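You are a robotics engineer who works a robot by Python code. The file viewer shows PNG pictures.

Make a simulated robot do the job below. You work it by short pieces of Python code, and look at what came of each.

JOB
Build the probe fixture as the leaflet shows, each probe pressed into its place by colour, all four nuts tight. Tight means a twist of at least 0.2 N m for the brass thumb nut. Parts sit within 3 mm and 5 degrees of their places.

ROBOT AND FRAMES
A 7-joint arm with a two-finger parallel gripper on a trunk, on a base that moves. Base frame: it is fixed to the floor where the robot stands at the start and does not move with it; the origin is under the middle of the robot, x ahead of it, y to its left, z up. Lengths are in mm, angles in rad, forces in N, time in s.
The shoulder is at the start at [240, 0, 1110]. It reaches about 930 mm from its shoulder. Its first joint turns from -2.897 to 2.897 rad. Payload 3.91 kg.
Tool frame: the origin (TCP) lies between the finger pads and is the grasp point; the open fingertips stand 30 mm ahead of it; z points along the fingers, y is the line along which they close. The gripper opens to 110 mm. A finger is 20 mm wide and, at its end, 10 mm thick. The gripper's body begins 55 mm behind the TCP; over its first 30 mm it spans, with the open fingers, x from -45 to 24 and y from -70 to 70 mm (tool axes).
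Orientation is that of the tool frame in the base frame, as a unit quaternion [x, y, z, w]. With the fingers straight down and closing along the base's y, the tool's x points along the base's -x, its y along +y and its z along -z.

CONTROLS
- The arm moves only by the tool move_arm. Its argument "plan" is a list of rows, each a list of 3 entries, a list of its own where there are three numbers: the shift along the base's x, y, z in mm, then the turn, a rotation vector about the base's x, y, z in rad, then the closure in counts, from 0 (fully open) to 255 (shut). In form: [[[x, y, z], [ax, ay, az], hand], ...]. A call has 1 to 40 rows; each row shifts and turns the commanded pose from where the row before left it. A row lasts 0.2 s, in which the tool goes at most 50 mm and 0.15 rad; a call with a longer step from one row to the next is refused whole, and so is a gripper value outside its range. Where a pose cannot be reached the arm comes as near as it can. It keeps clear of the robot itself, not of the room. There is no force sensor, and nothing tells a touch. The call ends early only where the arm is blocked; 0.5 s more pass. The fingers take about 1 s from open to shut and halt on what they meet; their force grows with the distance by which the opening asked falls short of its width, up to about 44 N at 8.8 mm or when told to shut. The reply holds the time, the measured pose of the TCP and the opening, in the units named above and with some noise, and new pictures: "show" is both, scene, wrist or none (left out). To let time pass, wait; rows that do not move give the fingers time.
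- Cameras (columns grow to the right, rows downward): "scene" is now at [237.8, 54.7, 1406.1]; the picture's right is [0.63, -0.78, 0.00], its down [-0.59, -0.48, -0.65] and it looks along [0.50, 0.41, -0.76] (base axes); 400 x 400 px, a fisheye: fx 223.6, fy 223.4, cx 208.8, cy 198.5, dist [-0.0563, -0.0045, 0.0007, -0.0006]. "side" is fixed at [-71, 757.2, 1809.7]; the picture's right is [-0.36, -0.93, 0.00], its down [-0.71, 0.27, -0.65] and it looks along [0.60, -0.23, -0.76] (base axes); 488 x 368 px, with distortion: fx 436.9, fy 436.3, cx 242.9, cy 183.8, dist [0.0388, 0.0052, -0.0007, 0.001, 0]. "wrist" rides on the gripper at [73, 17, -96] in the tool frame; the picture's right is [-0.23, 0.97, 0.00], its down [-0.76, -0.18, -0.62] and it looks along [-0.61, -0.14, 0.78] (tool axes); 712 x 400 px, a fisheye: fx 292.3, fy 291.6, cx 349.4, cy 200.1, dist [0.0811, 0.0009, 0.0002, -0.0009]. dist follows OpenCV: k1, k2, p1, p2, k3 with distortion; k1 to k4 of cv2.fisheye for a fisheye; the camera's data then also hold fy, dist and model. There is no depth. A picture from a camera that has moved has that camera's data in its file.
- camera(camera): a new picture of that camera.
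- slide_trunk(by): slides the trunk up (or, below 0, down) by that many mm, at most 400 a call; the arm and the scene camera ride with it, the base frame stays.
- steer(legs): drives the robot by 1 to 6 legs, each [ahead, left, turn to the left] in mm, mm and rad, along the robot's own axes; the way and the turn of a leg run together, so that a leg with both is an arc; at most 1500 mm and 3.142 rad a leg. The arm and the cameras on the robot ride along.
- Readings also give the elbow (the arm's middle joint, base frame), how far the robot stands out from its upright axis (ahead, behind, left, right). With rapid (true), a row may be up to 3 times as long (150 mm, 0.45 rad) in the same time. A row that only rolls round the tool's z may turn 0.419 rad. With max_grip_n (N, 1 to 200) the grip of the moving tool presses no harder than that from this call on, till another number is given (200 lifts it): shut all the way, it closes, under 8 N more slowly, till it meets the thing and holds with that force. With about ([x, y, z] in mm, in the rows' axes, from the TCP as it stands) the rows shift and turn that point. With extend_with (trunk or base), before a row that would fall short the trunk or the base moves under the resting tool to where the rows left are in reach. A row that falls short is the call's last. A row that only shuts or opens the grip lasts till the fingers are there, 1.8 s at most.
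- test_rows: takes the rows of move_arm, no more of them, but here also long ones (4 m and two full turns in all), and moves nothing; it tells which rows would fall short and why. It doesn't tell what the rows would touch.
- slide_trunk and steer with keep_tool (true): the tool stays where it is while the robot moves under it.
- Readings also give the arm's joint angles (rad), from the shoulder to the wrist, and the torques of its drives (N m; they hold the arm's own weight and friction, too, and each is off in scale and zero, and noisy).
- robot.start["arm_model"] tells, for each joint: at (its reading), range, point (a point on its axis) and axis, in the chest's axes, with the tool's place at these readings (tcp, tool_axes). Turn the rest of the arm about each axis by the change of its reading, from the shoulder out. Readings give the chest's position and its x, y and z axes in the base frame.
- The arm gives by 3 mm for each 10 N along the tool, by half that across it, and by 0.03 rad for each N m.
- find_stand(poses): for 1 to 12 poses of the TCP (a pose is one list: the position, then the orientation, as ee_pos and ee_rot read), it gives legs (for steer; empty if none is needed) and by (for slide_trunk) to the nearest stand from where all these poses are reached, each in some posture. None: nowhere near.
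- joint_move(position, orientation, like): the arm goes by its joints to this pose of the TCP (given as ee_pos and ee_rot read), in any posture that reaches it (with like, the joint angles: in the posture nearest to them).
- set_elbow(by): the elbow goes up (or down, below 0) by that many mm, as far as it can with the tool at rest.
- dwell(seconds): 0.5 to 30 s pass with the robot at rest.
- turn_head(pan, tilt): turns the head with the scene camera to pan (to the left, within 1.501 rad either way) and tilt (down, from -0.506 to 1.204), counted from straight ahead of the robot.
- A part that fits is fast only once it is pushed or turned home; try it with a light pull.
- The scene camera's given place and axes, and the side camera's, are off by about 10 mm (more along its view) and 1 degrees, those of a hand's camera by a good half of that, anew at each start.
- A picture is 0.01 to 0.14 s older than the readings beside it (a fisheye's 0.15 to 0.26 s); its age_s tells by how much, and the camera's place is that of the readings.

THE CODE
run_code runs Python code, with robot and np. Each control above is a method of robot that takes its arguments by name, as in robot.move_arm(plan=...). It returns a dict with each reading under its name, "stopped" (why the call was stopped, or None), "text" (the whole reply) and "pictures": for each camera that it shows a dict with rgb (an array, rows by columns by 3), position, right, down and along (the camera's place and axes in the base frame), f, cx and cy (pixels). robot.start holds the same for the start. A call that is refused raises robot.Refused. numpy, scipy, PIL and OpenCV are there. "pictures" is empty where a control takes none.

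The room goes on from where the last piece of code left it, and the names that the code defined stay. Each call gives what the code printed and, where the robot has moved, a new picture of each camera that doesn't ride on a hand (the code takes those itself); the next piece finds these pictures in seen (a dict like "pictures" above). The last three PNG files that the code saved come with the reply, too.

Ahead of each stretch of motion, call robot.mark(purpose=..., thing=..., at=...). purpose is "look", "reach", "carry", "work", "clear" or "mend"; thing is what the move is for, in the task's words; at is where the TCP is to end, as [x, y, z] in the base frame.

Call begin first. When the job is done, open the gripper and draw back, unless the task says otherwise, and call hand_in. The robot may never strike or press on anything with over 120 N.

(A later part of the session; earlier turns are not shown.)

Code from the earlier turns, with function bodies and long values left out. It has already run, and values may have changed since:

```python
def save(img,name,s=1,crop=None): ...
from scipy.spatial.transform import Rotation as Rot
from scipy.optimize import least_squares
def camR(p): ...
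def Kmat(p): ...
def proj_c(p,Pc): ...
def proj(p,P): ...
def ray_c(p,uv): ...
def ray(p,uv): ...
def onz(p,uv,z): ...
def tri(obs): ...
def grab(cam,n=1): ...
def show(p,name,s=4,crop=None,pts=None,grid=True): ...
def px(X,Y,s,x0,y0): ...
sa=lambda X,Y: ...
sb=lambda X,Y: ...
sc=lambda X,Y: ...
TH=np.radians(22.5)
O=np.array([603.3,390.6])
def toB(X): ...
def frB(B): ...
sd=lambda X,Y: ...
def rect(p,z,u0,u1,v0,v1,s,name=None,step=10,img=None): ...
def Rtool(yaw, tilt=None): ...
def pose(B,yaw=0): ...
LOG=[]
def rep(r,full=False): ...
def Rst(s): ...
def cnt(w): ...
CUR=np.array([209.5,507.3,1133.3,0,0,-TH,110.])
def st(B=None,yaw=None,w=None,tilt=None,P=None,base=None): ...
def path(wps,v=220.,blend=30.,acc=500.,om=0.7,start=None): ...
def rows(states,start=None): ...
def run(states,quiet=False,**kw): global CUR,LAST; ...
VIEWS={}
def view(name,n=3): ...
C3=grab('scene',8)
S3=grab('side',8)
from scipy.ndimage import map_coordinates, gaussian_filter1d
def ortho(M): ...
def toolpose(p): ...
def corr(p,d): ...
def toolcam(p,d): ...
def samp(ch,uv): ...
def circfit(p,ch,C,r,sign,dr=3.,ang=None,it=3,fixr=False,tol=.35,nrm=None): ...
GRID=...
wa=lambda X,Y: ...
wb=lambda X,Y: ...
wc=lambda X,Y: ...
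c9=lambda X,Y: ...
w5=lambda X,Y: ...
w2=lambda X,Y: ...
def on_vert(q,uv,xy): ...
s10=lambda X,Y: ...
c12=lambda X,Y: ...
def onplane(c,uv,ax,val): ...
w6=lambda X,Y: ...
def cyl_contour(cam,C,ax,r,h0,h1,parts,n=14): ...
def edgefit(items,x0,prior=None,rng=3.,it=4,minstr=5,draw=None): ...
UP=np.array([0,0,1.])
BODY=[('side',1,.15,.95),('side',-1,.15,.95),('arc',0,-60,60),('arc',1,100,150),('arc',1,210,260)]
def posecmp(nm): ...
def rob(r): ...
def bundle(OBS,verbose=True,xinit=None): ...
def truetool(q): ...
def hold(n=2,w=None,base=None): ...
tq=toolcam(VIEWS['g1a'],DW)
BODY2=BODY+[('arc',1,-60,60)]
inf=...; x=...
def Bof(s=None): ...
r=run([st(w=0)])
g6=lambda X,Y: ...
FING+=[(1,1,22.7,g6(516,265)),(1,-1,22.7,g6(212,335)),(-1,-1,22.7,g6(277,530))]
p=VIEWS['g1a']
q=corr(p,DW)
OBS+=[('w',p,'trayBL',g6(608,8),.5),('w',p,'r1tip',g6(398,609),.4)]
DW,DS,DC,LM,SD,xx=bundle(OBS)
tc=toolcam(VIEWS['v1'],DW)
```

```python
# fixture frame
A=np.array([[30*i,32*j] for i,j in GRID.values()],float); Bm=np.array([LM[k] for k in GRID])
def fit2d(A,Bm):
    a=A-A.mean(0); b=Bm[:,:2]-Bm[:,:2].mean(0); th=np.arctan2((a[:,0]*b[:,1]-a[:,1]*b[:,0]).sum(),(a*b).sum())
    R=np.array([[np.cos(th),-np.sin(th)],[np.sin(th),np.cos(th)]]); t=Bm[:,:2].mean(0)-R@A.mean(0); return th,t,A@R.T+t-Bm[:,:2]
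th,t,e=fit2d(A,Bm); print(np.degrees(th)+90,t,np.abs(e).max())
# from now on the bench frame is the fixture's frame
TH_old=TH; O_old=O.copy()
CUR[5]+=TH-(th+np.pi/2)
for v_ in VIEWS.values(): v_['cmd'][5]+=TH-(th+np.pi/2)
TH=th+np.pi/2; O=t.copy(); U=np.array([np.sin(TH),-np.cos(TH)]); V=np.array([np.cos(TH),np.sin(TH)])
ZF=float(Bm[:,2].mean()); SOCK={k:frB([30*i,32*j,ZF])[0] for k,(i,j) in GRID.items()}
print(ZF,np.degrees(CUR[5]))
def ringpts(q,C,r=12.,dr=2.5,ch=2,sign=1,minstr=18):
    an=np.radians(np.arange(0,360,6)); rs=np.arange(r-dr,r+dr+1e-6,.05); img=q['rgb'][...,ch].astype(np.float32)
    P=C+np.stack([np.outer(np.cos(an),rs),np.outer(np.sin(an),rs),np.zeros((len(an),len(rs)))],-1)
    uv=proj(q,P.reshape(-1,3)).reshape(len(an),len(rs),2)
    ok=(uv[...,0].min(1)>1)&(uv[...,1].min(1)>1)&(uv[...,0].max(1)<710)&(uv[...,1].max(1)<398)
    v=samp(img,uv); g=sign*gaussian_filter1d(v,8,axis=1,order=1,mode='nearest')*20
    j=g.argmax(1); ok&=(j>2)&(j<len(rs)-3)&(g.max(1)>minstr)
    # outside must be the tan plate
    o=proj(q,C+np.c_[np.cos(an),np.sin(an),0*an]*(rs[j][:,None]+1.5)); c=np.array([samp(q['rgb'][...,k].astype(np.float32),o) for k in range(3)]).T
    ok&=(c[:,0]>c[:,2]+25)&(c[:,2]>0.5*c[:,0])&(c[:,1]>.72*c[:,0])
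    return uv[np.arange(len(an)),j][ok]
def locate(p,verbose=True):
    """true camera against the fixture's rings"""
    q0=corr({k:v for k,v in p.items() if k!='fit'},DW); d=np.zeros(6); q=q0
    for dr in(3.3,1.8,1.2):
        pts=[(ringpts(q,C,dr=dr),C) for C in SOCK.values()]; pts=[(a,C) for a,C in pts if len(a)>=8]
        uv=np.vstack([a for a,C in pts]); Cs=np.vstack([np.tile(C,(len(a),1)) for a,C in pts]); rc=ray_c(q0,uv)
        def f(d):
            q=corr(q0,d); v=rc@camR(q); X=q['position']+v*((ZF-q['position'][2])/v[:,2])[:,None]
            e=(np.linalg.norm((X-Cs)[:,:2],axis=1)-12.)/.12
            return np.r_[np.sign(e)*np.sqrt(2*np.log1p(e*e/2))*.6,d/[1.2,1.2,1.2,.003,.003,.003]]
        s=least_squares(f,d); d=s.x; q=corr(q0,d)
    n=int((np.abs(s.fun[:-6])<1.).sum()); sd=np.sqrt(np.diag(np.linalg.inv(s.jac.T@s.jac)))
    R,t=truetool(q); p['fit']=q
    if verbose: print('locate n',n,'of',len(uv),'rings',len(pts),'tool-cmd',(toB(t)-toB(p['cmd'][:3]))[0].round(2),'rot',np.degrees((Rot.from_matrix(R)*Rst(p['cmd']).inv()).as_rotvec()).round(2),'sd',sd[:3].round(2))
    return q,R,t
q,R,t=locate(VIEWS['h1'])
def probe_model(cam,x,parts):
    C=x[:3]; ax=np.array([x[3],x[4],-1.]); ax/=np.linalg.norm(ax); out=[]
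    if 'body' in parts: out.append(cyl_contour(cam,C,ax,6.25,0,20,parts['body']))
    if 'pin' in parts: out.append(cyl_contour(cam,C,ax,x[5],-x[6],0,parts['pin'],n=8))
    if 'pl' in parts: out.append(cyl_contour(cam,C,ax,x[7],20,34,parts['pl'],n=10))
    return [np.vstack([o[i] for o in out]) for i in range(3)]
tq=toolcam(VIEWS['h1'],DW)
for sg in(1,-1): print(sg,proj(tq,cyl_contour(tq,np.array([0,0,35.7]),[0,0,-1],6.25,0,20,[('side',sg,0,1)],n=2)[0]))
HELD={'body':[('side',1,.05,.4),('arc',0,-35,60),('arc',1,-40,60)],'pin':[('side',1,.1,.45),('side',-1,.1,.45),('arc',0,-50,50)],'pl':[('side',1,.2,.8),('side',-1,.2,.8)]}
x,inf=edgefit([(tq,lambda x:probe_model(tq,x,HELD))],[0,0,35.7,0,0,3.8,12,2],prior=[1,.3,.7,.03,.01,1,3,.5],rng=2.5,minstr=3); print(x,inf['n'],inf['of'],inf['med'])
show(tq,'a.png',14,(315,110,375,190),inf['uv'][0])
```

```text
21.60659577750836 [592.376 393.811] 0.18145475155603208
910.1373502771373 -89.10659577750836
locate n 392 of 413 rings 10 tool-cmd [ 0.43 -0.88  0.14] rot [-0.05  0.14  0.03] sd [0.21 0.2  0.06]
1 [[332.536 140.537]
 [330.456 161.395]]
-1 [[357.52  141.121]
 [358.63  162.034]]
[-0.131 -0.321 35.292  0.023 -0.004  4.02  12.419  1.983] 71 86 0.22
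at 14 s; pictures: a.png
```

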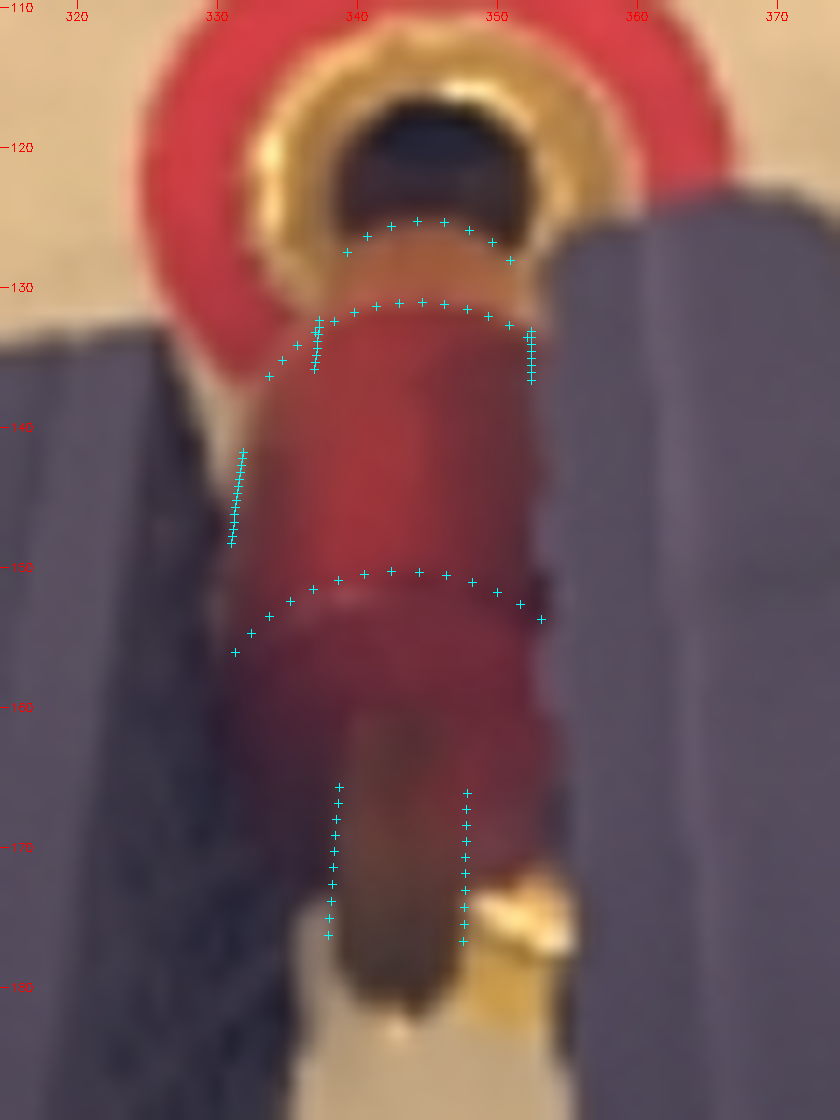

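```python
PIN=np.array([-0.3,-0.25,47.7])
def pin_err(R,t,k,pin=None):
    X=t+R@(PIN if pin is None else pin); return toB(X)[0]-toB(SOCK[k])[0]
e=pin_err(R,t,'R2'); print('pin err',e,Bof())
b=Bof(); s=st([b[0]-e[0],b[1]-e[1],b[2]-e[2]+1.5])
run(list(path([s],v=25))+hold(2,base=s))
p=view('h1b'); q,R,t=locate(p); print('pin err',pin_err(R,t,'R2'))
show(p,'a.png',12,(315,100,380,190))
```

```text
pin err [ 1.248 -0.764  8.302] [  0.519   0.478 966.   ]
t 15.0 stopped None pos [592.7, 394.2, 960.2] B [ -0.2   0.4 960.2] yaw -88.86 zdir [-0.004  0.001 -1.   ] w 11.3
   q [0.429, 1.763, -1.545, 2.053, -1.388, 1.504, -0.346] tau [0.42, 15.4, 9.24, -1.89, 0.09, 0.07, -0.04] elbow [578.3, 30.1, 1182.0] chest [139.8, 148.1, 1112.2]
locate n 372 of 398 rings 10 tool-cmd [ 0.29 -1.26  0.93] rot [0.   0.15 0.08] sd [0.2  0.19 0.06]
pin err [-0.182 -0.377  2.29 ]
at 15 s; pictures: scene, side, a.png
```

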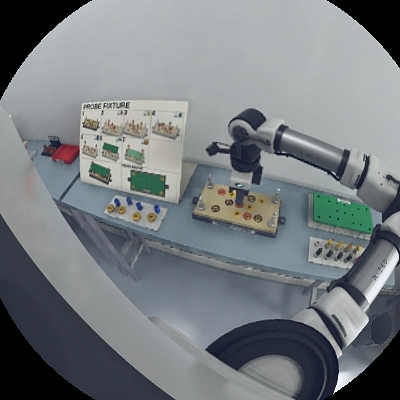

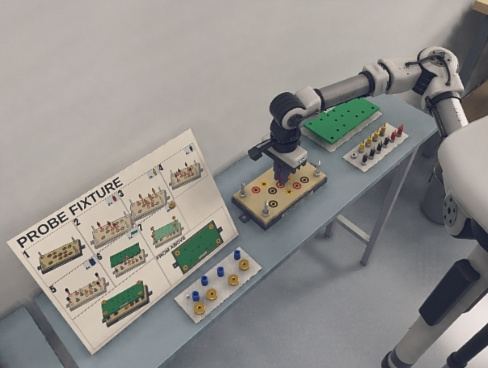

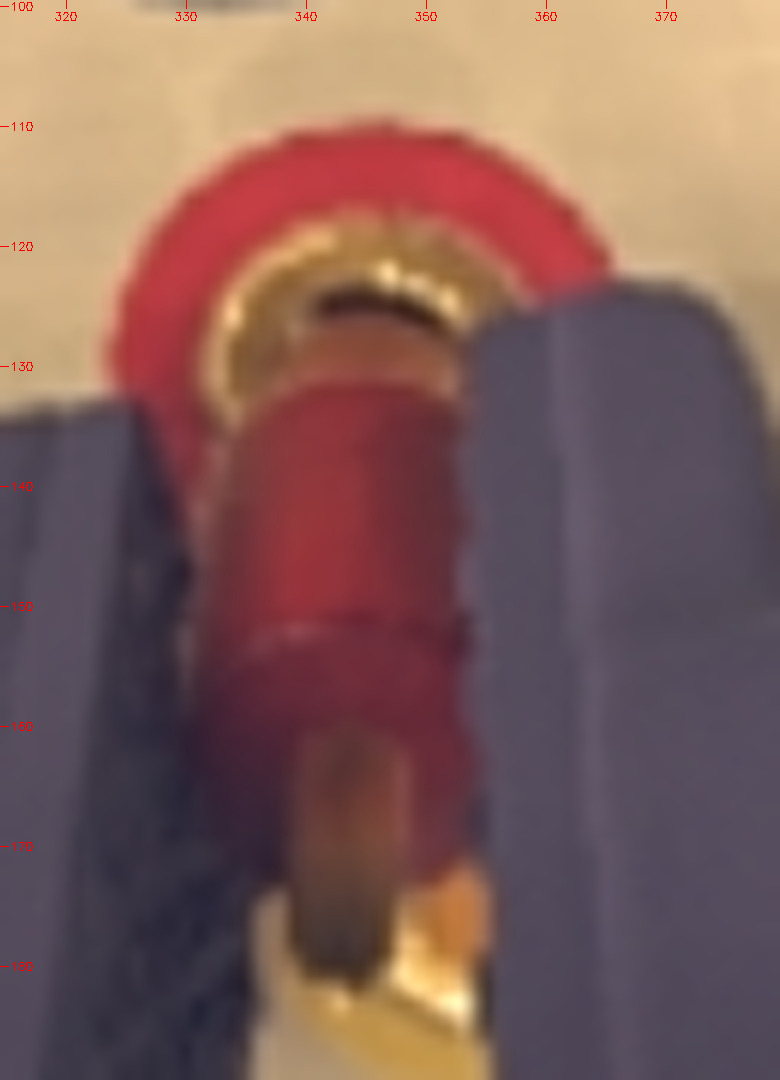

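```python
robot.mark(purpose='work',thing='red probe',at=list(frB([0,0,945.6])[0]))
b=Bof(); s=st([b[0]+.15,b[1]+.35,943.0])
run(list(path([s],v=20))+hold(2,base=s))
p=view('i1'); q,R,t=locate(p); print('pin err',pin_err(R,t,'R2'),t[2])
show(p,'a.png',12,(315,100,380,190))
```

```text
t 16.5 stopped None pos [593.1, 393.2, 944.2] B [  0.8   0.4 944.2] yaw -89.02 zdir [-0.    -0.007 -1.   ] w 11.3
   q [0.426, 1.747, -1.576, 2.054, -1.415, 1.491, -0.342] tau [-1.23, 13.02, 7.5, -1.65, -0.13, -1.03, 0.0] elbow [578.4, 36.0, 1177.4] chest [139.4, 147.7, 1112.2]
locate n 361 of 376 rings 10 tool-cmd [ 1.47 -1.64  2.63] rot [-0.27  0.05 -0.  ] sd [0.18 0.16 0.05]
pin err [  1.39   -0.415 -12.204] 945.6312923626725
at 17 s; pictures: scene, side, a.png
```

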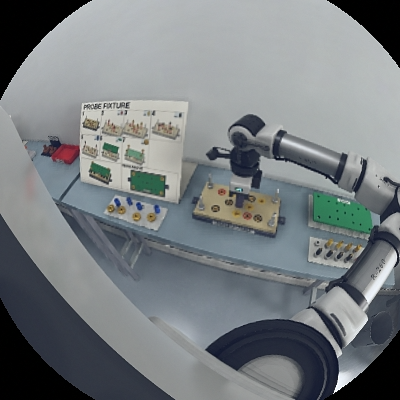

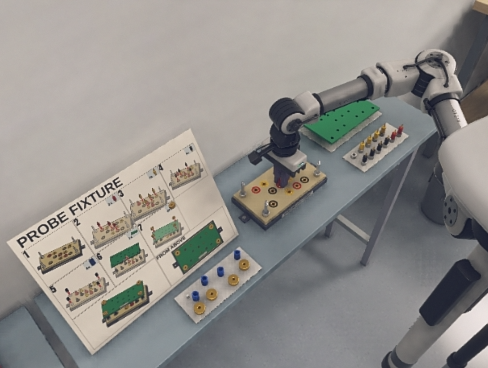

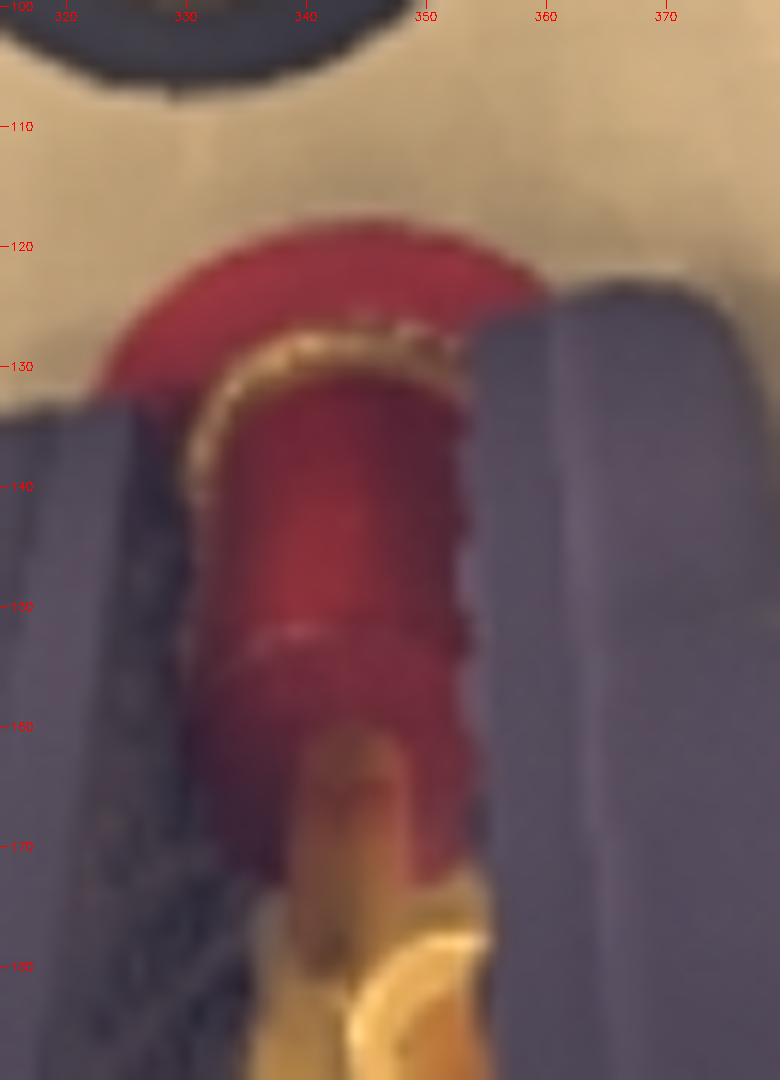

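```python
AM=robot.start['arm_model']
def fk(qj,chest):
    R=np.eye(3);t=np.zeros(3);axs=[];pts=[]
    for i in range(7):
        a=R@np.array(AM['axis'][i]); a/=np.linalg.norm(a); c=R@np.array(AM['point'][i])+t; axs.append(a);pts.append(c+chest)
        Ri=Rot.from_rotvec(a*(qj[i]-AM['at'][i])).as_matrix(); R=Ri@R; t=Ri@(t-c)+c
    return R@np.array(AM['tcp'])+t+chest,R@np.array(AM['tool_axes']).T,np.array(axs),np.array(pts)
def force(rd,rd0,off=40):
    """force on the tool tip from the change of drive torques, in bench axes, and the twist"""
    X,R,axs,pts=fk(rd['joint angles'],np.array(rd['chest position'])); X=X+R[:,2]*off
    J=np.array([np.cross(a,(X-c)/1000) for a,c in zip(axs,pts)]); dt=np.array(rd['joint torques'])-rd0['joint torques']
    w=1/np.array([.3,.3,.3,.3,.1,.1,.1]); F=-np.linalg.lstsq(J*w[:,None],dt*w,rcond=None)[0]
    return np.array([F[:2]@U,F[:2]@V,F[2],-dt[6]]).round(2)
rd0=VIEWS['h1b']['rd']; print(force(LOG[-1],rd0))
b=Bof(); s=st([b[0]+1.0,b[1]-.2,936.5])
run(list(path([s],v=15))+hold(2,base=s)); print(force(LOG[-1],rd0))
p=view('i2'); q,R,t=locate(p); print('pin err',pin_err(R,t,'R2'),t[2])
show(p,'a.png',12,(315,100,380,190))
```

```text
[ 4.14 -2.18  8.41 -0.04]
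t 17.6 stopped None pos [592.8, 392.9, 943.4] B [  1.    0.1 943.4] yaw -88.92 zdir [-0.001 -0.004 -1.   ] w 11.3
   q [0.426, 1.744, -1.581, 2.056, -1.422, 1.485, -0.342] tau [-1.55, 11.1, 4.2, -0.94, 0.05, -1.13, -0.03] elbow [581.3, 33.1, 1171.4] chest [138.9, 146.9, 1113.8]
[ 4.68 -1.65 17.27 -0.01]
locate n 351 of 371 rings 10 tool-cmd [ 0.53 -1.47  6.94] rot [-0.12 -0.08  0.02] sd [0.18 0.16 0.05]
pin err [  1.365  -0.3   -14.395] 943.4417620360496
at 18 s; pictures: scene, side, a.png
```

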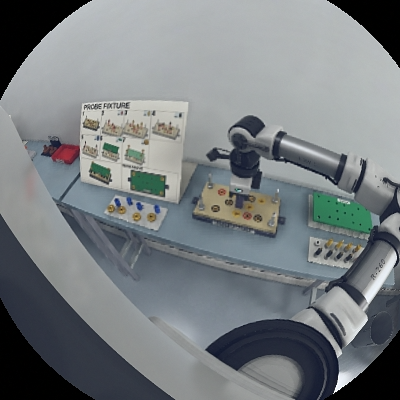

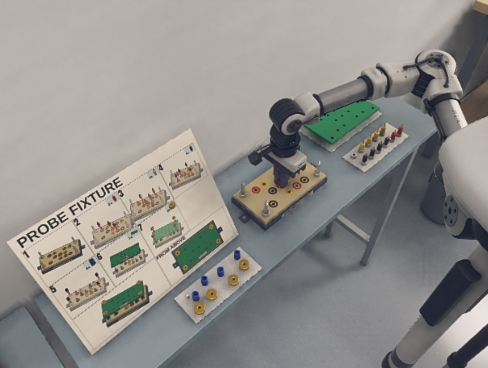

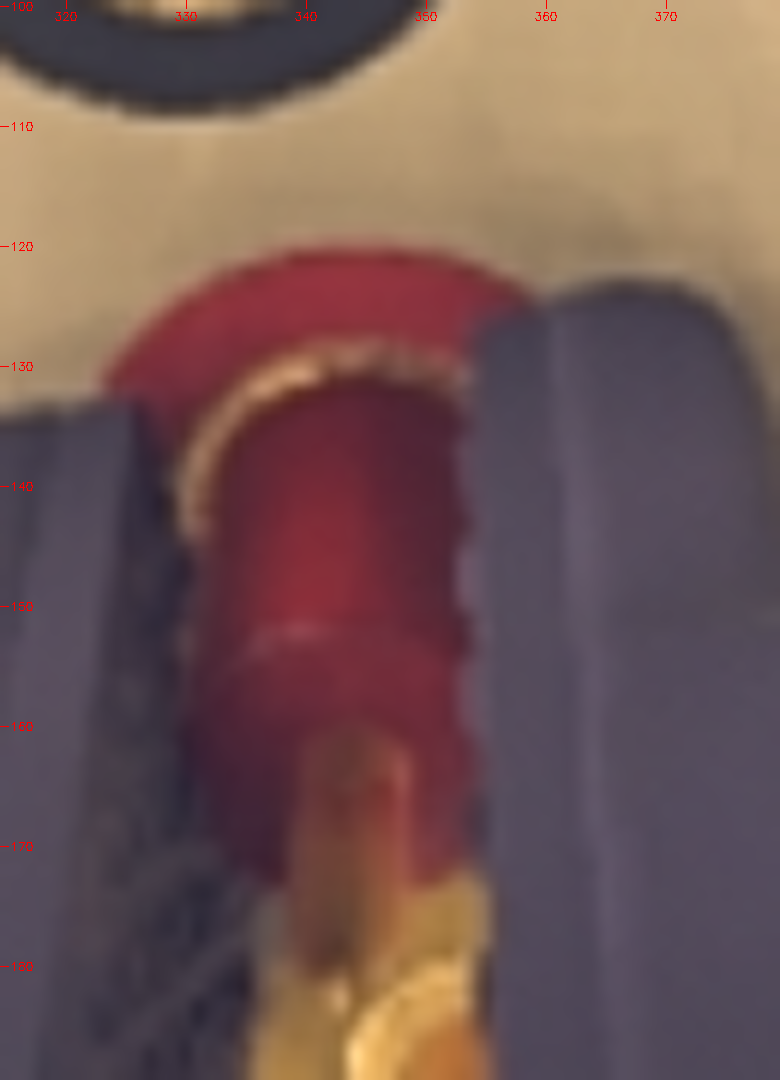

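```python
b=Bof(); s=st([b[0]+.3,b[1],946.5])
run(list(path([s],v=25))+hold(2,base=s)); print(force(LOG[-1],rd0))
p=view('i3'); q,R,t=locate(p); print('pin err',pin_err(R,t,'R2'),t[2])
show(p,'a.png',12,(315,100,380,190))
```

```text
t 18.7 stopped None pos [593.0, 392.7, 943.8] B [  1.3   0.2 943.8] yaw -89.02 zdir [-0.003 -0.001 -1.   ] w 11.3
   q [0.431, 1.745, -1.578, 2.059, -1.417, 1.484, -0.344] tau [0.28, 16.67, 11.72, -2.24, 0.05, 0.0, -0.01] elbow [578.2, 32.1, 1173.8] chest [140.5, 148.1, 1112.8]
[ 0.31 -0.21 -6.36 -0.03]
locate n 352 of 370 rings 10 tool-cmd [ 0.39 -1.31 -2.88] rot [-0.05  0.21  0.09] sd [0.17 0.16 0.05]
pin err [  1.383  -0.338 -14.218] 943.6180395951721
at 19 s; pictures: scene, side, a.png
```

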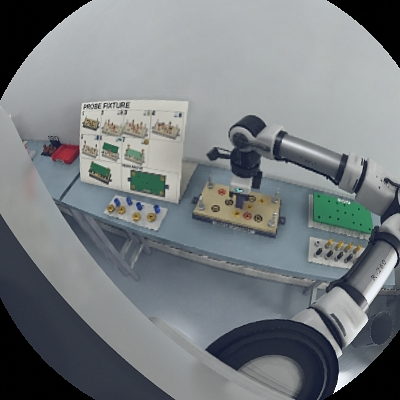

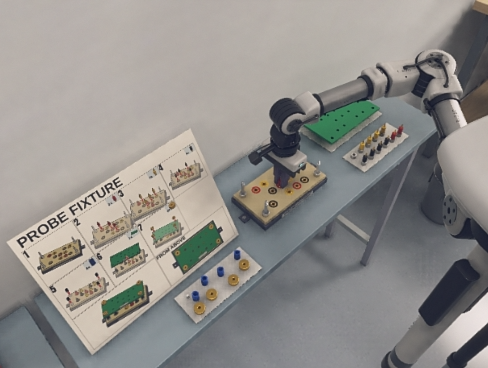

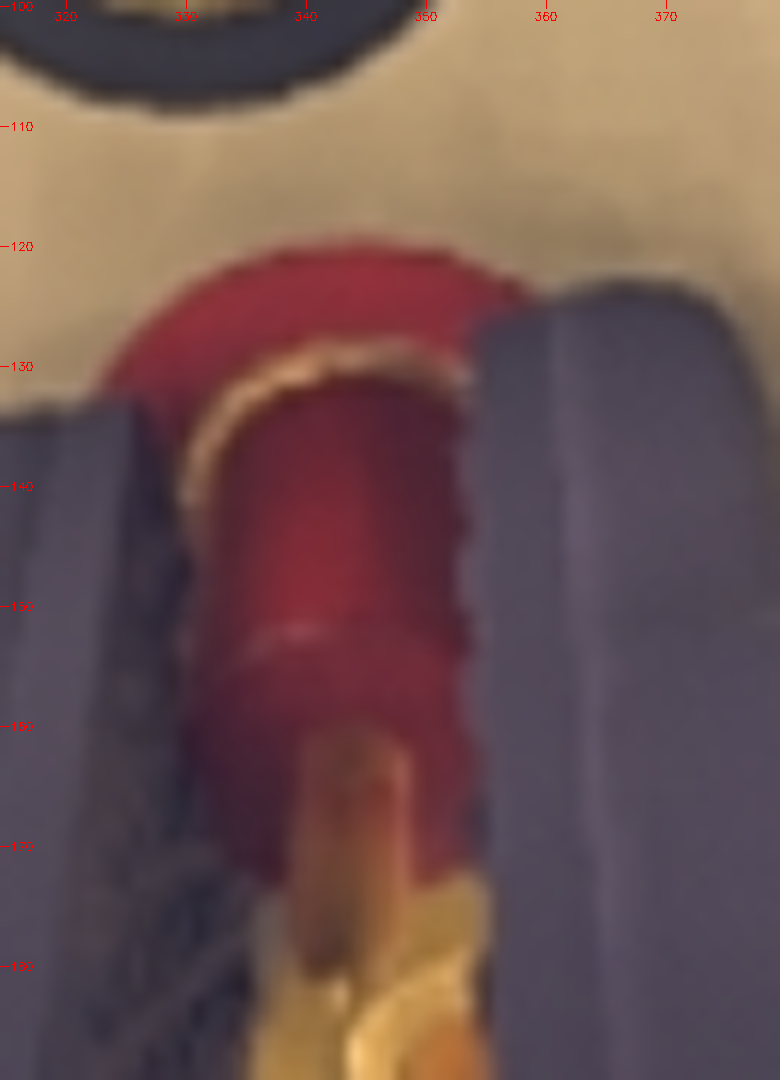

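```python
ZT=896.7; RB=6.13; HB=19.7
q2=VIEWS['v2']['fit']
tops={'r1':(598,384),'y1':(665,674),'y2':(722,925),'y3':(768,1131),'y4':(809,1314),'k1':(259,460),'k2':(350,738),'k3':(427,978),'k4':(497,1182),'r2':(559,1352)}
TRAY={};pts=[]
for k,uv in tops.items():
    c=onz(q2,wa(*uv),ZT+HB)[0]
    x,inf=edgefit([(q2,lambda x:cyl_contour(q2,np.r_[x[:2],ZT],UP,RB,0,HB,BODY2))],c[:2],prior=[2,2],rng=2)
    TRAY[k]=toB(np.r_[x,ZT])[0]; print(k,toB(c)[0].round(1),TRAY[k].round(1),inf['n'],inf['of'],inf['med']); pts.append(inf['uv'][0])
show(q2,'a.png',7,(260,50,420,255),np.vstack(pts)[::2])
sS=corr(S3,DS); sC=C3['fit']
for k,a,b in [('k4',(520,310),(590,355)),('r2',(584,256),(698,375)),('r3',(652,203),(800,392))]:
    print(k,toB(onz(sS,s10(*a),ZT+10)).round(1),toB(onz(sC,c12(*b),ZT+10)).round(1))
```

```text
r1 [244.9 -57.4 916.4] [245.2 -57.6 896.7] 77 84 0.2
y1 [279.1 -57.6 916.4] [279.5 -57.7 896.7] 79 84 0.21
y2 [313.5 -57.8 916.4] [313.7 -57.8 896.7] 79 84 0.2
y3 [346.6 -58.  916.4] [347.5 -58.  896.7] 69 84 0.21
y4 [381.4 -58.1 916.4] [381.5 -58.1 896.7] 70 84 0.28
k1 [245.1 -93.4 916.4] [245.  -93.5 896.7] 65 84 0.21
k2 [279.3 -93.6 916.4] [279.2 -93.7 896.7] 62 84 0.29
k3 [313.6 -94.2 916.4] [313.4 -94.1 896.7] 66 84 0.4
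k4 [347.8 -94.3 916.4] [347.5 -94.3 896.7] 76 84 0.3
r2 [381.4 -94.  916.4] [382.  -94.4 896.7] 70 84 0.3
k4 [[349.2 -94.3 906.7]] [[346.9 -93.2 906.7]]
r2 [[381.7 -93.8 906.7]] [[380.7 -93.5 906.7]]
r3 [[415.3 -94.3 906.7]] [[414.8 -93.4 906.7]]
at 19 s; pictures: a.png
```

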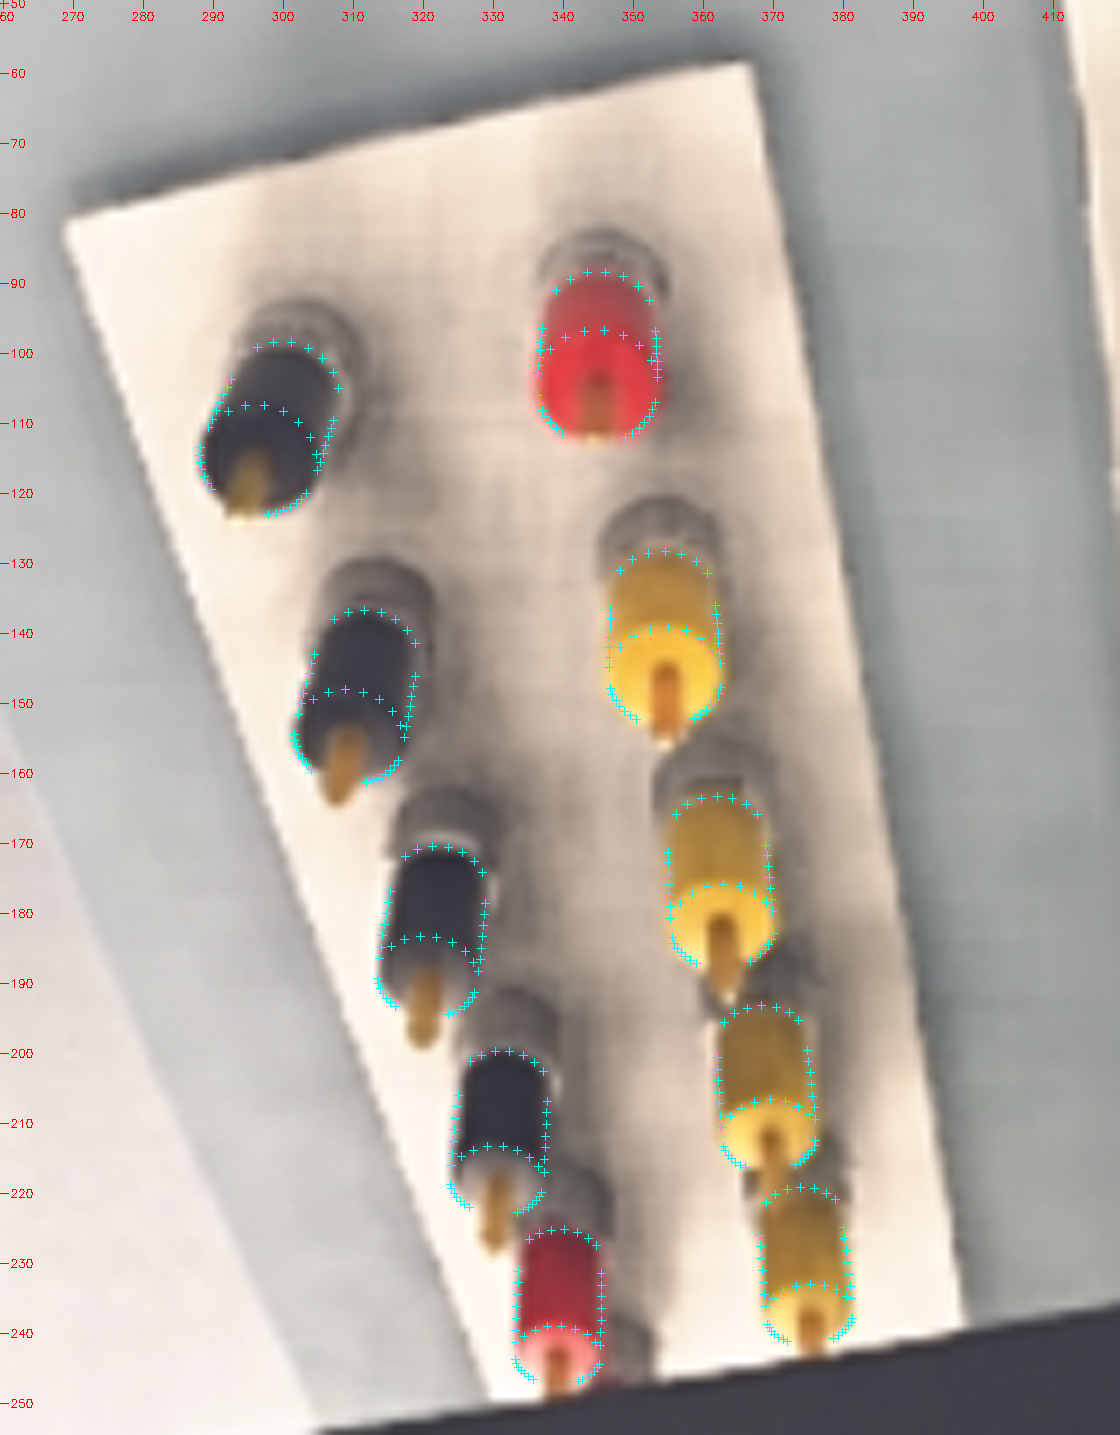

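```python
TRAY['r3']=np.array([415.7,-94.5,ZT])
COL={'r':'red probe','y':'yellow probe','k':'black probe'}
OFFT=np.array([-.2,1.2]); OFFF=np.array([-.45,1.25])   # command minus true place, at the tray and at the fixture
ZG=931.5
def fetch(prev,name):
    b=Bof(); T=TRAY[name]
    robot.mark(purpose='clear',thing=prev,at=list(frB([b[0],b[1],1005])[0]))
    run([st(w=19.5)],quiet=True)
    g=st([T[0]+OFFT[0],T[1]+OFFT[1],ZG],yaw=-90,w=22)
    robot.mark(purpose='reach',thing=COL[name[0]],at=list(g[:3]))
    gb=Bof(g)
    P=path([(st([b[0],b[1],1006]),180,32),(st([gb[0],gb[1],1000],yaw=-90,w=22),230,38),(st([gb[0],gb[1],952],base=g),170,5),(g,80)])
    run(list(P)+hold(1,base=g),quiet=True)
    p=view('ga_'+name); tq=toolcam(p,DW)
    zb=ZG-1.3-ZT
    x,inf=edgefit([(tq,lambda x:cyl_contour(tq,np.r_[x[:2],zb],[x[2],x[3],-1],RB,0,HB,BODY2))],[0,0,0,0],prior=[2,2,.03,.03],rng=4,it=5,minstr=3)
    print('between the pads',x,inf['n'],inf['of'],inf['med']); show(tq,'a.png',8,(305,110,395,195),inf['uv'][0])
    if abs(x[0])>3.5 or abs(x[1])>2 or inf['n']<45: raise RuntimeError('check the picture')
    r=run([st(w=0)])
    if not 10<r['gripper_width']<12.5: raise RuntimeError('grip')
    return x
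HELD={'body':[('side',1,.05,.4),('arc',0,-35,60),('arc',1,-40,60)],'pl':[('side',1,.2,.8),('side',-1,.2,.8)]}
def inhand(p,x0,zb):
    tq=toolcam(p,DW)
    def m(x):
        C=np.r_[x[:2],zb]; ax=np.array([x[2],x[3],-1.]); ax/=np.linalg.norm(ax)
        o=[cyl_contour(tq,C,ax,RB,0,HB,HELD['body']),cyl_contour(tq,C,ax,1.9,HB,HB+13.5,HELD['pl'],n=10),cyl_contour(tq,C,ax,3.9,-12.2,0,[('arc',0,-45,45)],n=8)]
        return [np.vstack([a[i] for a in o]) for i in range(3)]
    x,inf=edgefit([(tq,m)],[x0,0,0,0],prior=[1,.3,.01,.005],rng=2.5,minstr=3)
    return x,inf,tq
x,inf,tq=inhand(VIEWS['h1'],1.1,33.4); print('first probe',x,inf['n'],inf['of'])
def carry(name,k,x0):
    i,j=GRID[k]; b=Bof()
    h=st([30*i+OFFF[0]+x0,32*j+OFFF[1],ZF+33.5+12.2+6])
    robot.mark(purpose='carry',thing=COL[name[0]],at=list(frB([30*i,32*j,943.6])[0])); hb=Bof(h)
    P=path([(st([b[0],b[1],950]),80,5),(st([b[0],b[1],1018]),200,38),(st([hb[0],hb[1],1018]),230,32),(h,130)])
    run(list(P)+hold(2,base=h))
    p=view('h_'+name); q,R,t=locate(p); zb=ZG-1.3-ZT
    x,inf,tq=inhand(p,x0,zb); pin=np.array([x[0]-12.2*x[2],x[1]-12.2*x[3],zb+12.2])
    e=pin_err(R,t,k,pin); print('in hand',x,inf['n'],inf['of'],'pin err',e.round(2))
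    show(tq,'b.png',10,(305,95,385,190),inf['uv'][0]); show(p,'c.png',1.5)
    return e,pin
x=fetch('red probe','r2'); e,pin=carry('r2','R1',x[0])
```

```text
first probe [ 0.919 -0.094  0.02  -0.003] 55 70
between the pads [ 0.526  1.517  0.007 -0.   ] 69 84 0.29
t 23.6 stopped None pos [645.9, 4.5, 931.0] B [381.7 -93.6 931. ] yaw -90.10 zdir [ 0.  0. -1.] w 11.2
   q [1.37, 1.583, -1.51, 2.058, -1.531, 1.618, -1.257] tau [0.82, 14.8, 8.54, -0.57, 0.24, 0.57, 0.0] elbow [347.1, -198.4, 1115.6] chest [140.1, 148.9, 1109.6]
t 27.4 stopped None pos [601.0, 460.2, 963.2] B [-58.5  32.5 963.2] yaw -90.10 zdir [-0.003 -0.001 -1.   ] w 11.2
   q [0.237, 1.787, -1.583, 1.88, -1.365, 1.492, -0.312] tau [-0.06, 15.79, 9.2, -2.07, -0.04, -0.02, 0.01] elbow [590.5, 100.3, 1188.5] chest [140.0, 148.8, 1110.2]
locate n 139 of 169 rings 7 tool-cmd [ 0.16 -0.33  0.84] rot [ 0.04 -0.1  -0.13] sd [0.3  0.3  0.18]
in hand [ 0.608 -0.612 -0.005  0.011] 51 70 pin err [-0.43  0.26  6.84]
at 27 s; pictures: scene, side, a.png, b.png, c.png
```

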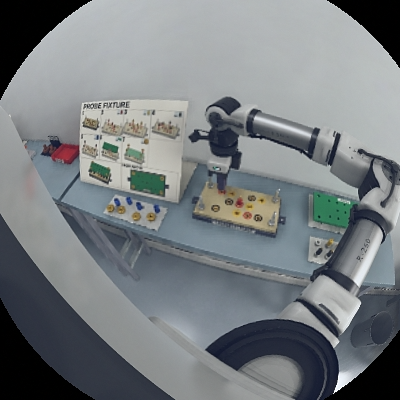

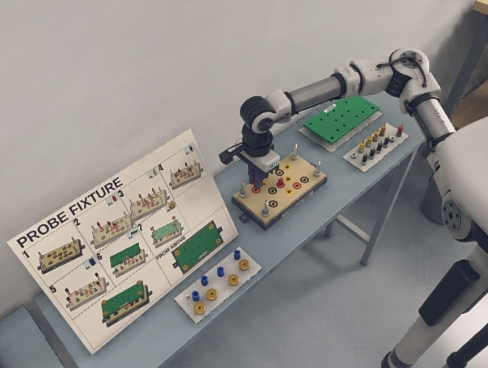

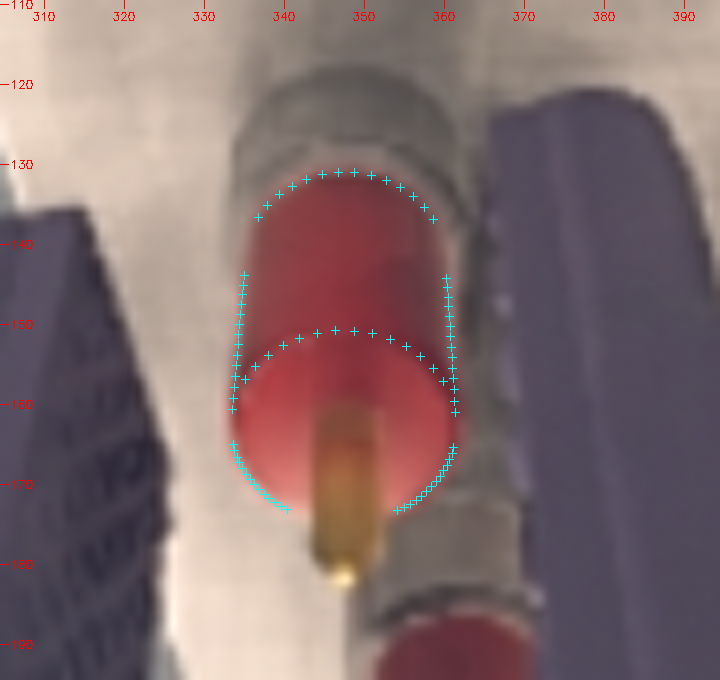

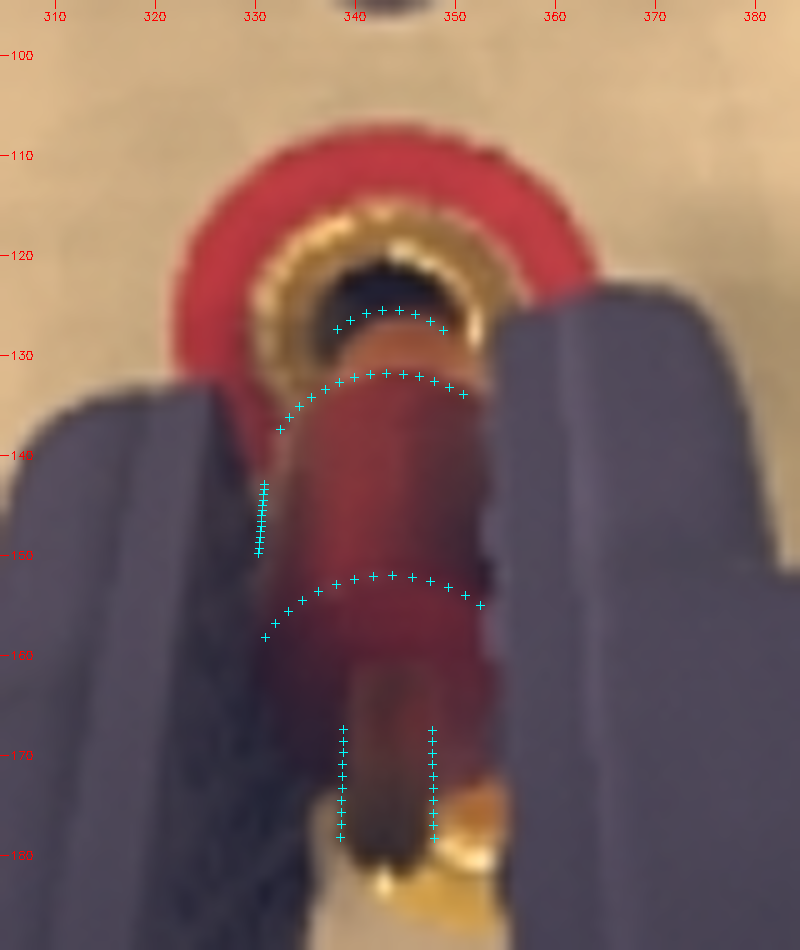

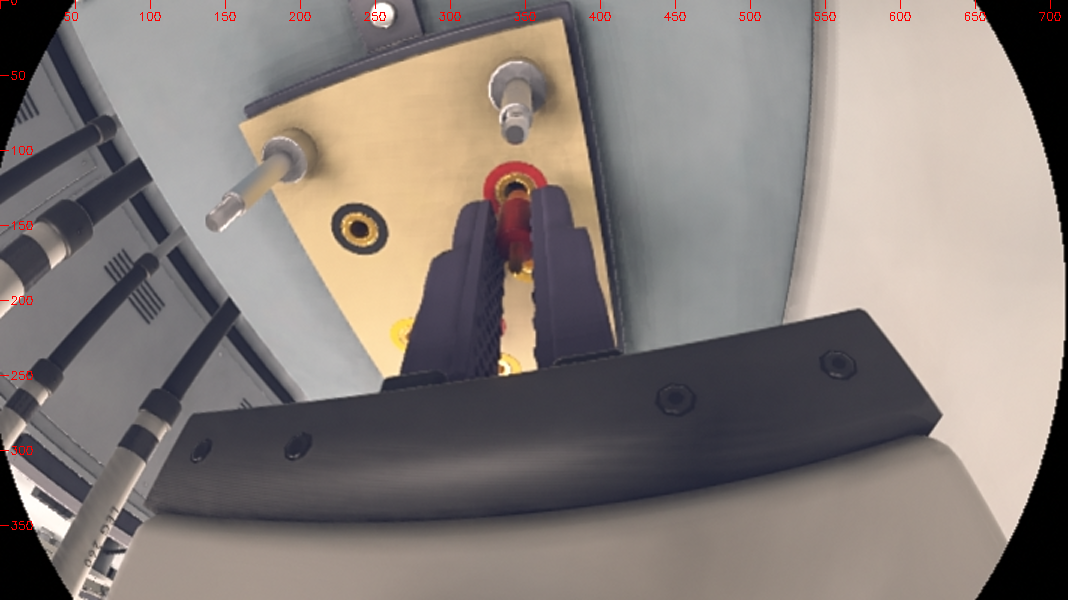

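```python
def inhand(p,x0,zb):
    tq=toolcam(p,DW)
    def m(x):
        C=np.r_[x[0],0.05,zb]; ax=np.array([x[1],0,-1.]); ax/=np.linalg.norm(ax)
        o=[cyl_contour(tq,C,ax,RB,0,HB,[('arc',0,-35,50),('arc',1,-35,50)]),cyl_contour(tq,C,ax,3.9,-11.7,0,[('arc',0,-40,40)],n=8)]
        return [np.vstack([a[i] for a in o]) for i in range(3)]
    x,inf=edgefit([(tq,m)],[x0,0],prior=[.4,.004],rng=2.,minstr=3)
    return np.array([x[0],0.05,x[1],0]),inf,tq
def aim(name,k,x0):
    p=VIEWS['h_'+name]; q,R,t=locate(p); zb=ZG-1.3-ZT
    x,inf,tq=inhand(p,x0,zb); pin=np.array([x[0]-12*x[2],x[1],zb+12])
    e=pin_err(R,t,k,pin); print('in hand',x,inf['n'],inf['of'],'pin err',e.round(2))
    show(tq,'b.png',8,(305,95,385,190),inf['uv'][0])
    return e,pin
SEAT={}
def press(name,k,e,pin):
    b=Bof(); rd0=LOG[-1]; zs=ZF+pin[2]-12
    robot.mark(purpose='work',thing=COL[name[0]],at=list(frB([b[0]-e[0],b[1]-e[1],zs])[0]))
    u,v=b[0]-e[0],b[1]-e[1]
    s=st([u,v,zs-7.5])
    P=path([(st([u,v,b[2]-e[2]+2.0]),22,1.5),(st([u,v,zs+2]),25,1),(s,18)])
    run(list(P)+hold(1,base=s),quiet=True); F=force(LOG[-1],rd0)
    p=view('p_'+name); q,R,t=locate(p); e1=pin_err(R,t,k,pin); print('pressed: F',F,'pin err',e1.round(2),'z',t[2].round(2))
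    if e1[2]>-10.3 or e1[2]<-13.7: show(p,'c.png',8,(305,95,385,190)); raise RuntimeError('depth')
    s=st([u+e1[0]*.7,v+e1[1]*.7,t[2]+2.9]); z1=t[2]
    run(list(path([s],v=30))+hold(2,base=s),quiet=True); F=force(LOG[-1],rd0)
    p=view('u_'+name); q,R,t=locate(p); print('pulled: F',F,'rise',(t[2]-z1).round(2),'w',LOG[-1]['gripper_width'],'t',LOG[-1]['clock'])
    SEAT[k]=(t[2]-z1,F[2]); show(p,'c.png',8,(305,95,385,190))
    if t[2]-z1>.8: raise RuntimeError('not fast')
e,pin=aim('r2','R1',x[0])
press('r2','R1',e,pin)
```

```text
locate n 139 of 169 rings 7 tool-cmd [ 0.16 -0.33  0.84] rot [ 0.04 -0.1  -0.13] sd [0.3  0.3  0.18]
in hand [ 0.425  0.05  -0.007  0.   ] 30 36 pin err [-0.27  1.06  7.04]
locate n 108 of 113 rings 4 tool-cmd [ 0.24 -0.4   7.67] rot [ 0.3  -0.16 -0.19] sd [0.32 0.28 0.19]
pressed: F [ 0.  0. -0. -0.] pin err [ -0.1    0.05 -11.83] z 943.8
locate n 108 of 122 rings 5 tool-cmd [ 0.26 -0.34 -2.93] rot [ 0.12 -0.01 -0.18] sd [0.32 0.28 0.2 ]
pulled: F [ 0.  0. -0. -0.] rise -0.03 w 11.2 t 27.4
at 30 s; pictures: scene, side, b.png, c.png
```

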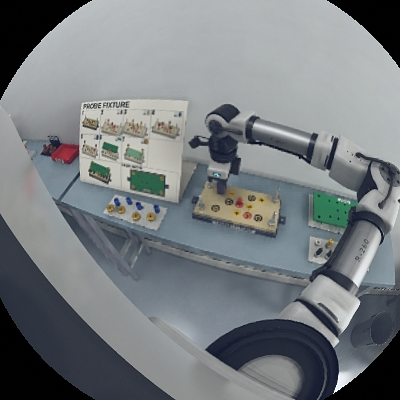

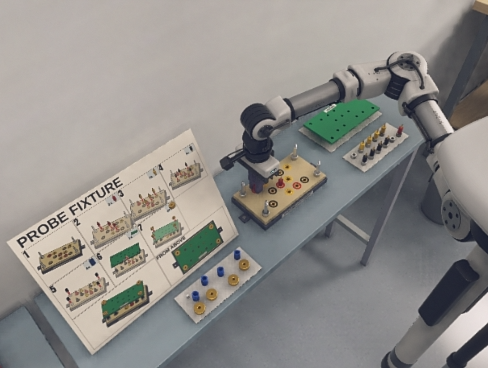

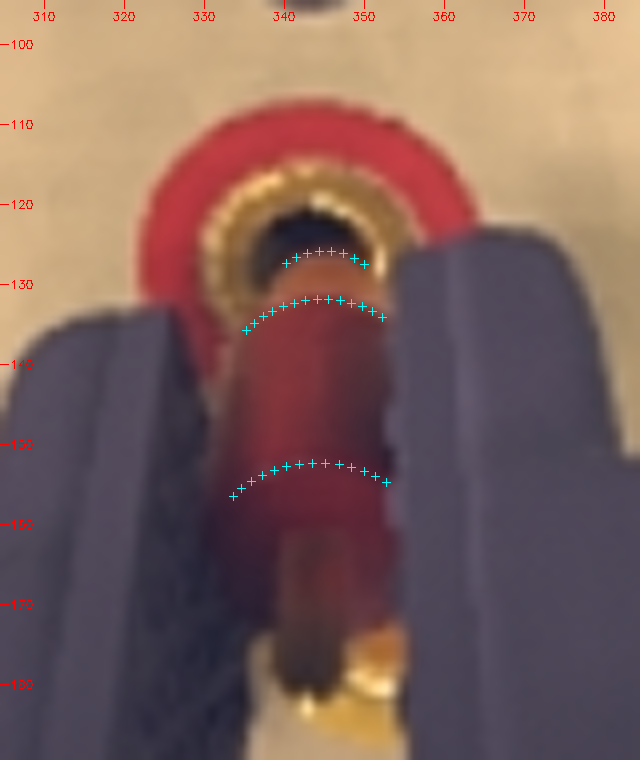

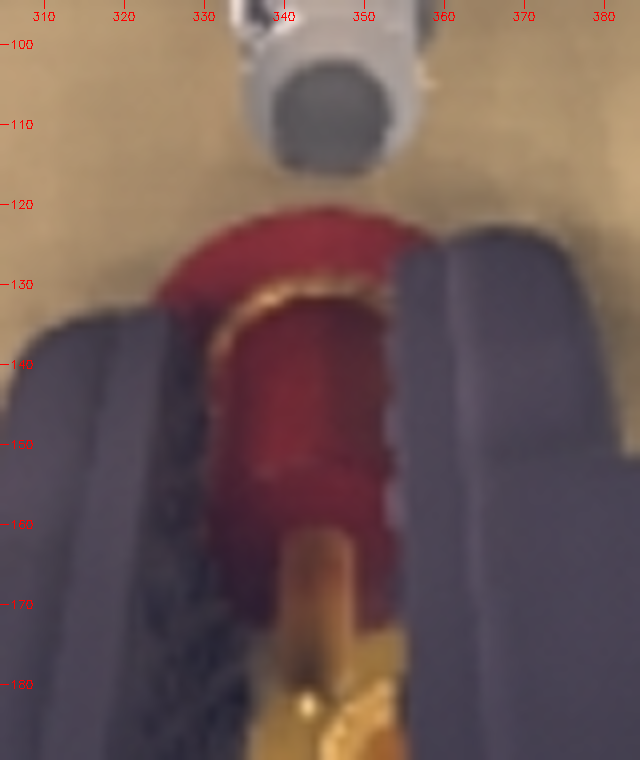

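```python
def run(states,quiet=False,**kw):
    global CUR,LAST
    states=list(states)
    while states:
        part,states=states[:40],states[40:]
        r=robot.move_arm(plan=rows(part),**kw); CUR=np.array(part[-1]).copy(); LAST=r
        if not quiet or r['stopped']: rep(r,bool(r['stopped']))
        else: LOG.append({k:v for k,v in r.items() if k!='pictures'})
        if r['stopped']: print('STOPPED'); raise RuntimeError('stopped')
    return r
LOG.append({k:v for k,v in LAST.items() if k!='pictures'})
def fetch(prev,name,dv=0):
    b=Bof(); T=TRAY[name]
    robot.mark(purpose='clear',thing=prev,at=list(frB([b[0],b[1],1005])[0]))
    run([st(w=19.5)],quiet=True)
    g=st([T[0]+OFFT[0],T[1]+OFFT[1]+dv,ZG],yaw=-90,w=22)
    robot.mark(purpose='reach',thing=COL[name[0]],at=list(g[:3]))
    gb=Bof(g)
    P=path([(st([b[0],b[1],1006]),180,32),(st([gb[0],gb[1],1000],yaw=-90,w=22),230,38),(st([gb[0],gb[1],952],base=g),170,5),(g,80)])
    run(list(P)+hold(1,base=g),quiet=True)
    p=view('ga_'+name); tq=toolcam(p,DW)
    zb=ZG-1.3-ZT
    x,inf=edgefit([(tq,lambda x:cyl_contour(tq,np.r_[x[:2],zb],[x[2],x[3],-1],RB,0,HB,BODY2))],[0.5,0,0,0],prior=[2,2,.02,.02],rng=4,it=5,minstr=3)
    print('between the pads',x,inf['n'],inf['of'],inf['med']); show(tq,'a.png',8,(305,110,395,195),inf['uv'][0])
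    if abs(x[0])>3.5 or abs(x[1])>2.5 or inf['n']<45: raise RuntimeError('check the picture')
    return grip(x)
def grip(x):
    b=Bof()
    if abs(x[1])>.7:
        s=st([b[0],b[1]+x[1],b[2]],w=15); r=run([s,st(w=0,base=s)])
    else: r=run([st(w=0)])
    if not 10<r['gripper_width']<12.5: raise RuntimeError('grip')
    return x
def carry(name,k,x0):
    i,j=GRID[k]; b=Bof()
    h=st([30*i+OFFF[0]+x0,32*j+OFFF[1],ZF+33.5+12.+5])
    robot.mark(purpose='carry',thing=COL[name[0]],at=list(frB([30*i,32*j,943.6])[0])); hb=Bof(h)
    P=path([(st([b[0],b[1],950]),80,5),(st([b[0],b[1],1018]),200,38),(st([hb[0],hb[1],1018]),230,24),(h,130)])
    run(list(P)+hold(2,base=h),quiet=True)
    p=view('h_'+name)
    return aim(name,k,x0)
def do_probe(prev,name,k,dv=0):
    x=fetch(prev,name,dv); e,pin=carry(name,k,x[0])
    if np.hypot(e[0],e[1])>2.5 or not 3<e[2]<8: raise RuntimeError('aim')
    press(name,k,e,pin)
OFFF=np.array([-.3,.8])
do_probe('red probe','r3','R3',dv=1.0)
```

```text
between the pads [ 0.182  1.27  -0.008  0.001] 76 84 0.25
t 35.6 stopped None pos [659.6, -27.1, 930.7] B [416.1 -92.5 930.7] yaw -90.00 zdir [-0.006 -0.001 -1.   ] w 11.3
   q [1.381, 1.606, -1.531, 1.976, -1.522, 1.599, -1.353] tau [0.24, 16.0, 9.43, -0.94, 0.07, 0.06, 0.0] elbow [341.2, -199.5, 1127.7] chest [140.0, 147.8, 1110.2]
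locate n 367 of 389 rings 9 tool-cmd [ 0.51 -1.46  0.1 ] rot [ 0.04  0.13 -0.07] sd [0.23 0.26 0.11]
in hand [-0.569  0.05  -0.015  0.   ] 28 36 pin err [ 0.72 -0.69  5.1 ]
locate n 351 of 367 rings 9 tool-cmd [ 0.69 -1.77  7.14] rot [ 0.13 -0.19 -0.04] sd [0.17 0.21 0.09]
pressed: F [ 1.05  0.32 18.34 -0.01] pin err [  0.21  -0.05 -12.36] z 943.27
locate n 353 of 367 rings 9 tool-cmd [ 0.61 -1.69 -2.8 ] rot [ 0.17 -0.05 -0.03] sd [0.17 0.21 0.09]
pulled: F [-0.92  1.43 -7.01  0.05] rise 0.1 w 11.3 t 41.5
at 42 s; pictures: scene, side, a.png, b.png, c.png
```

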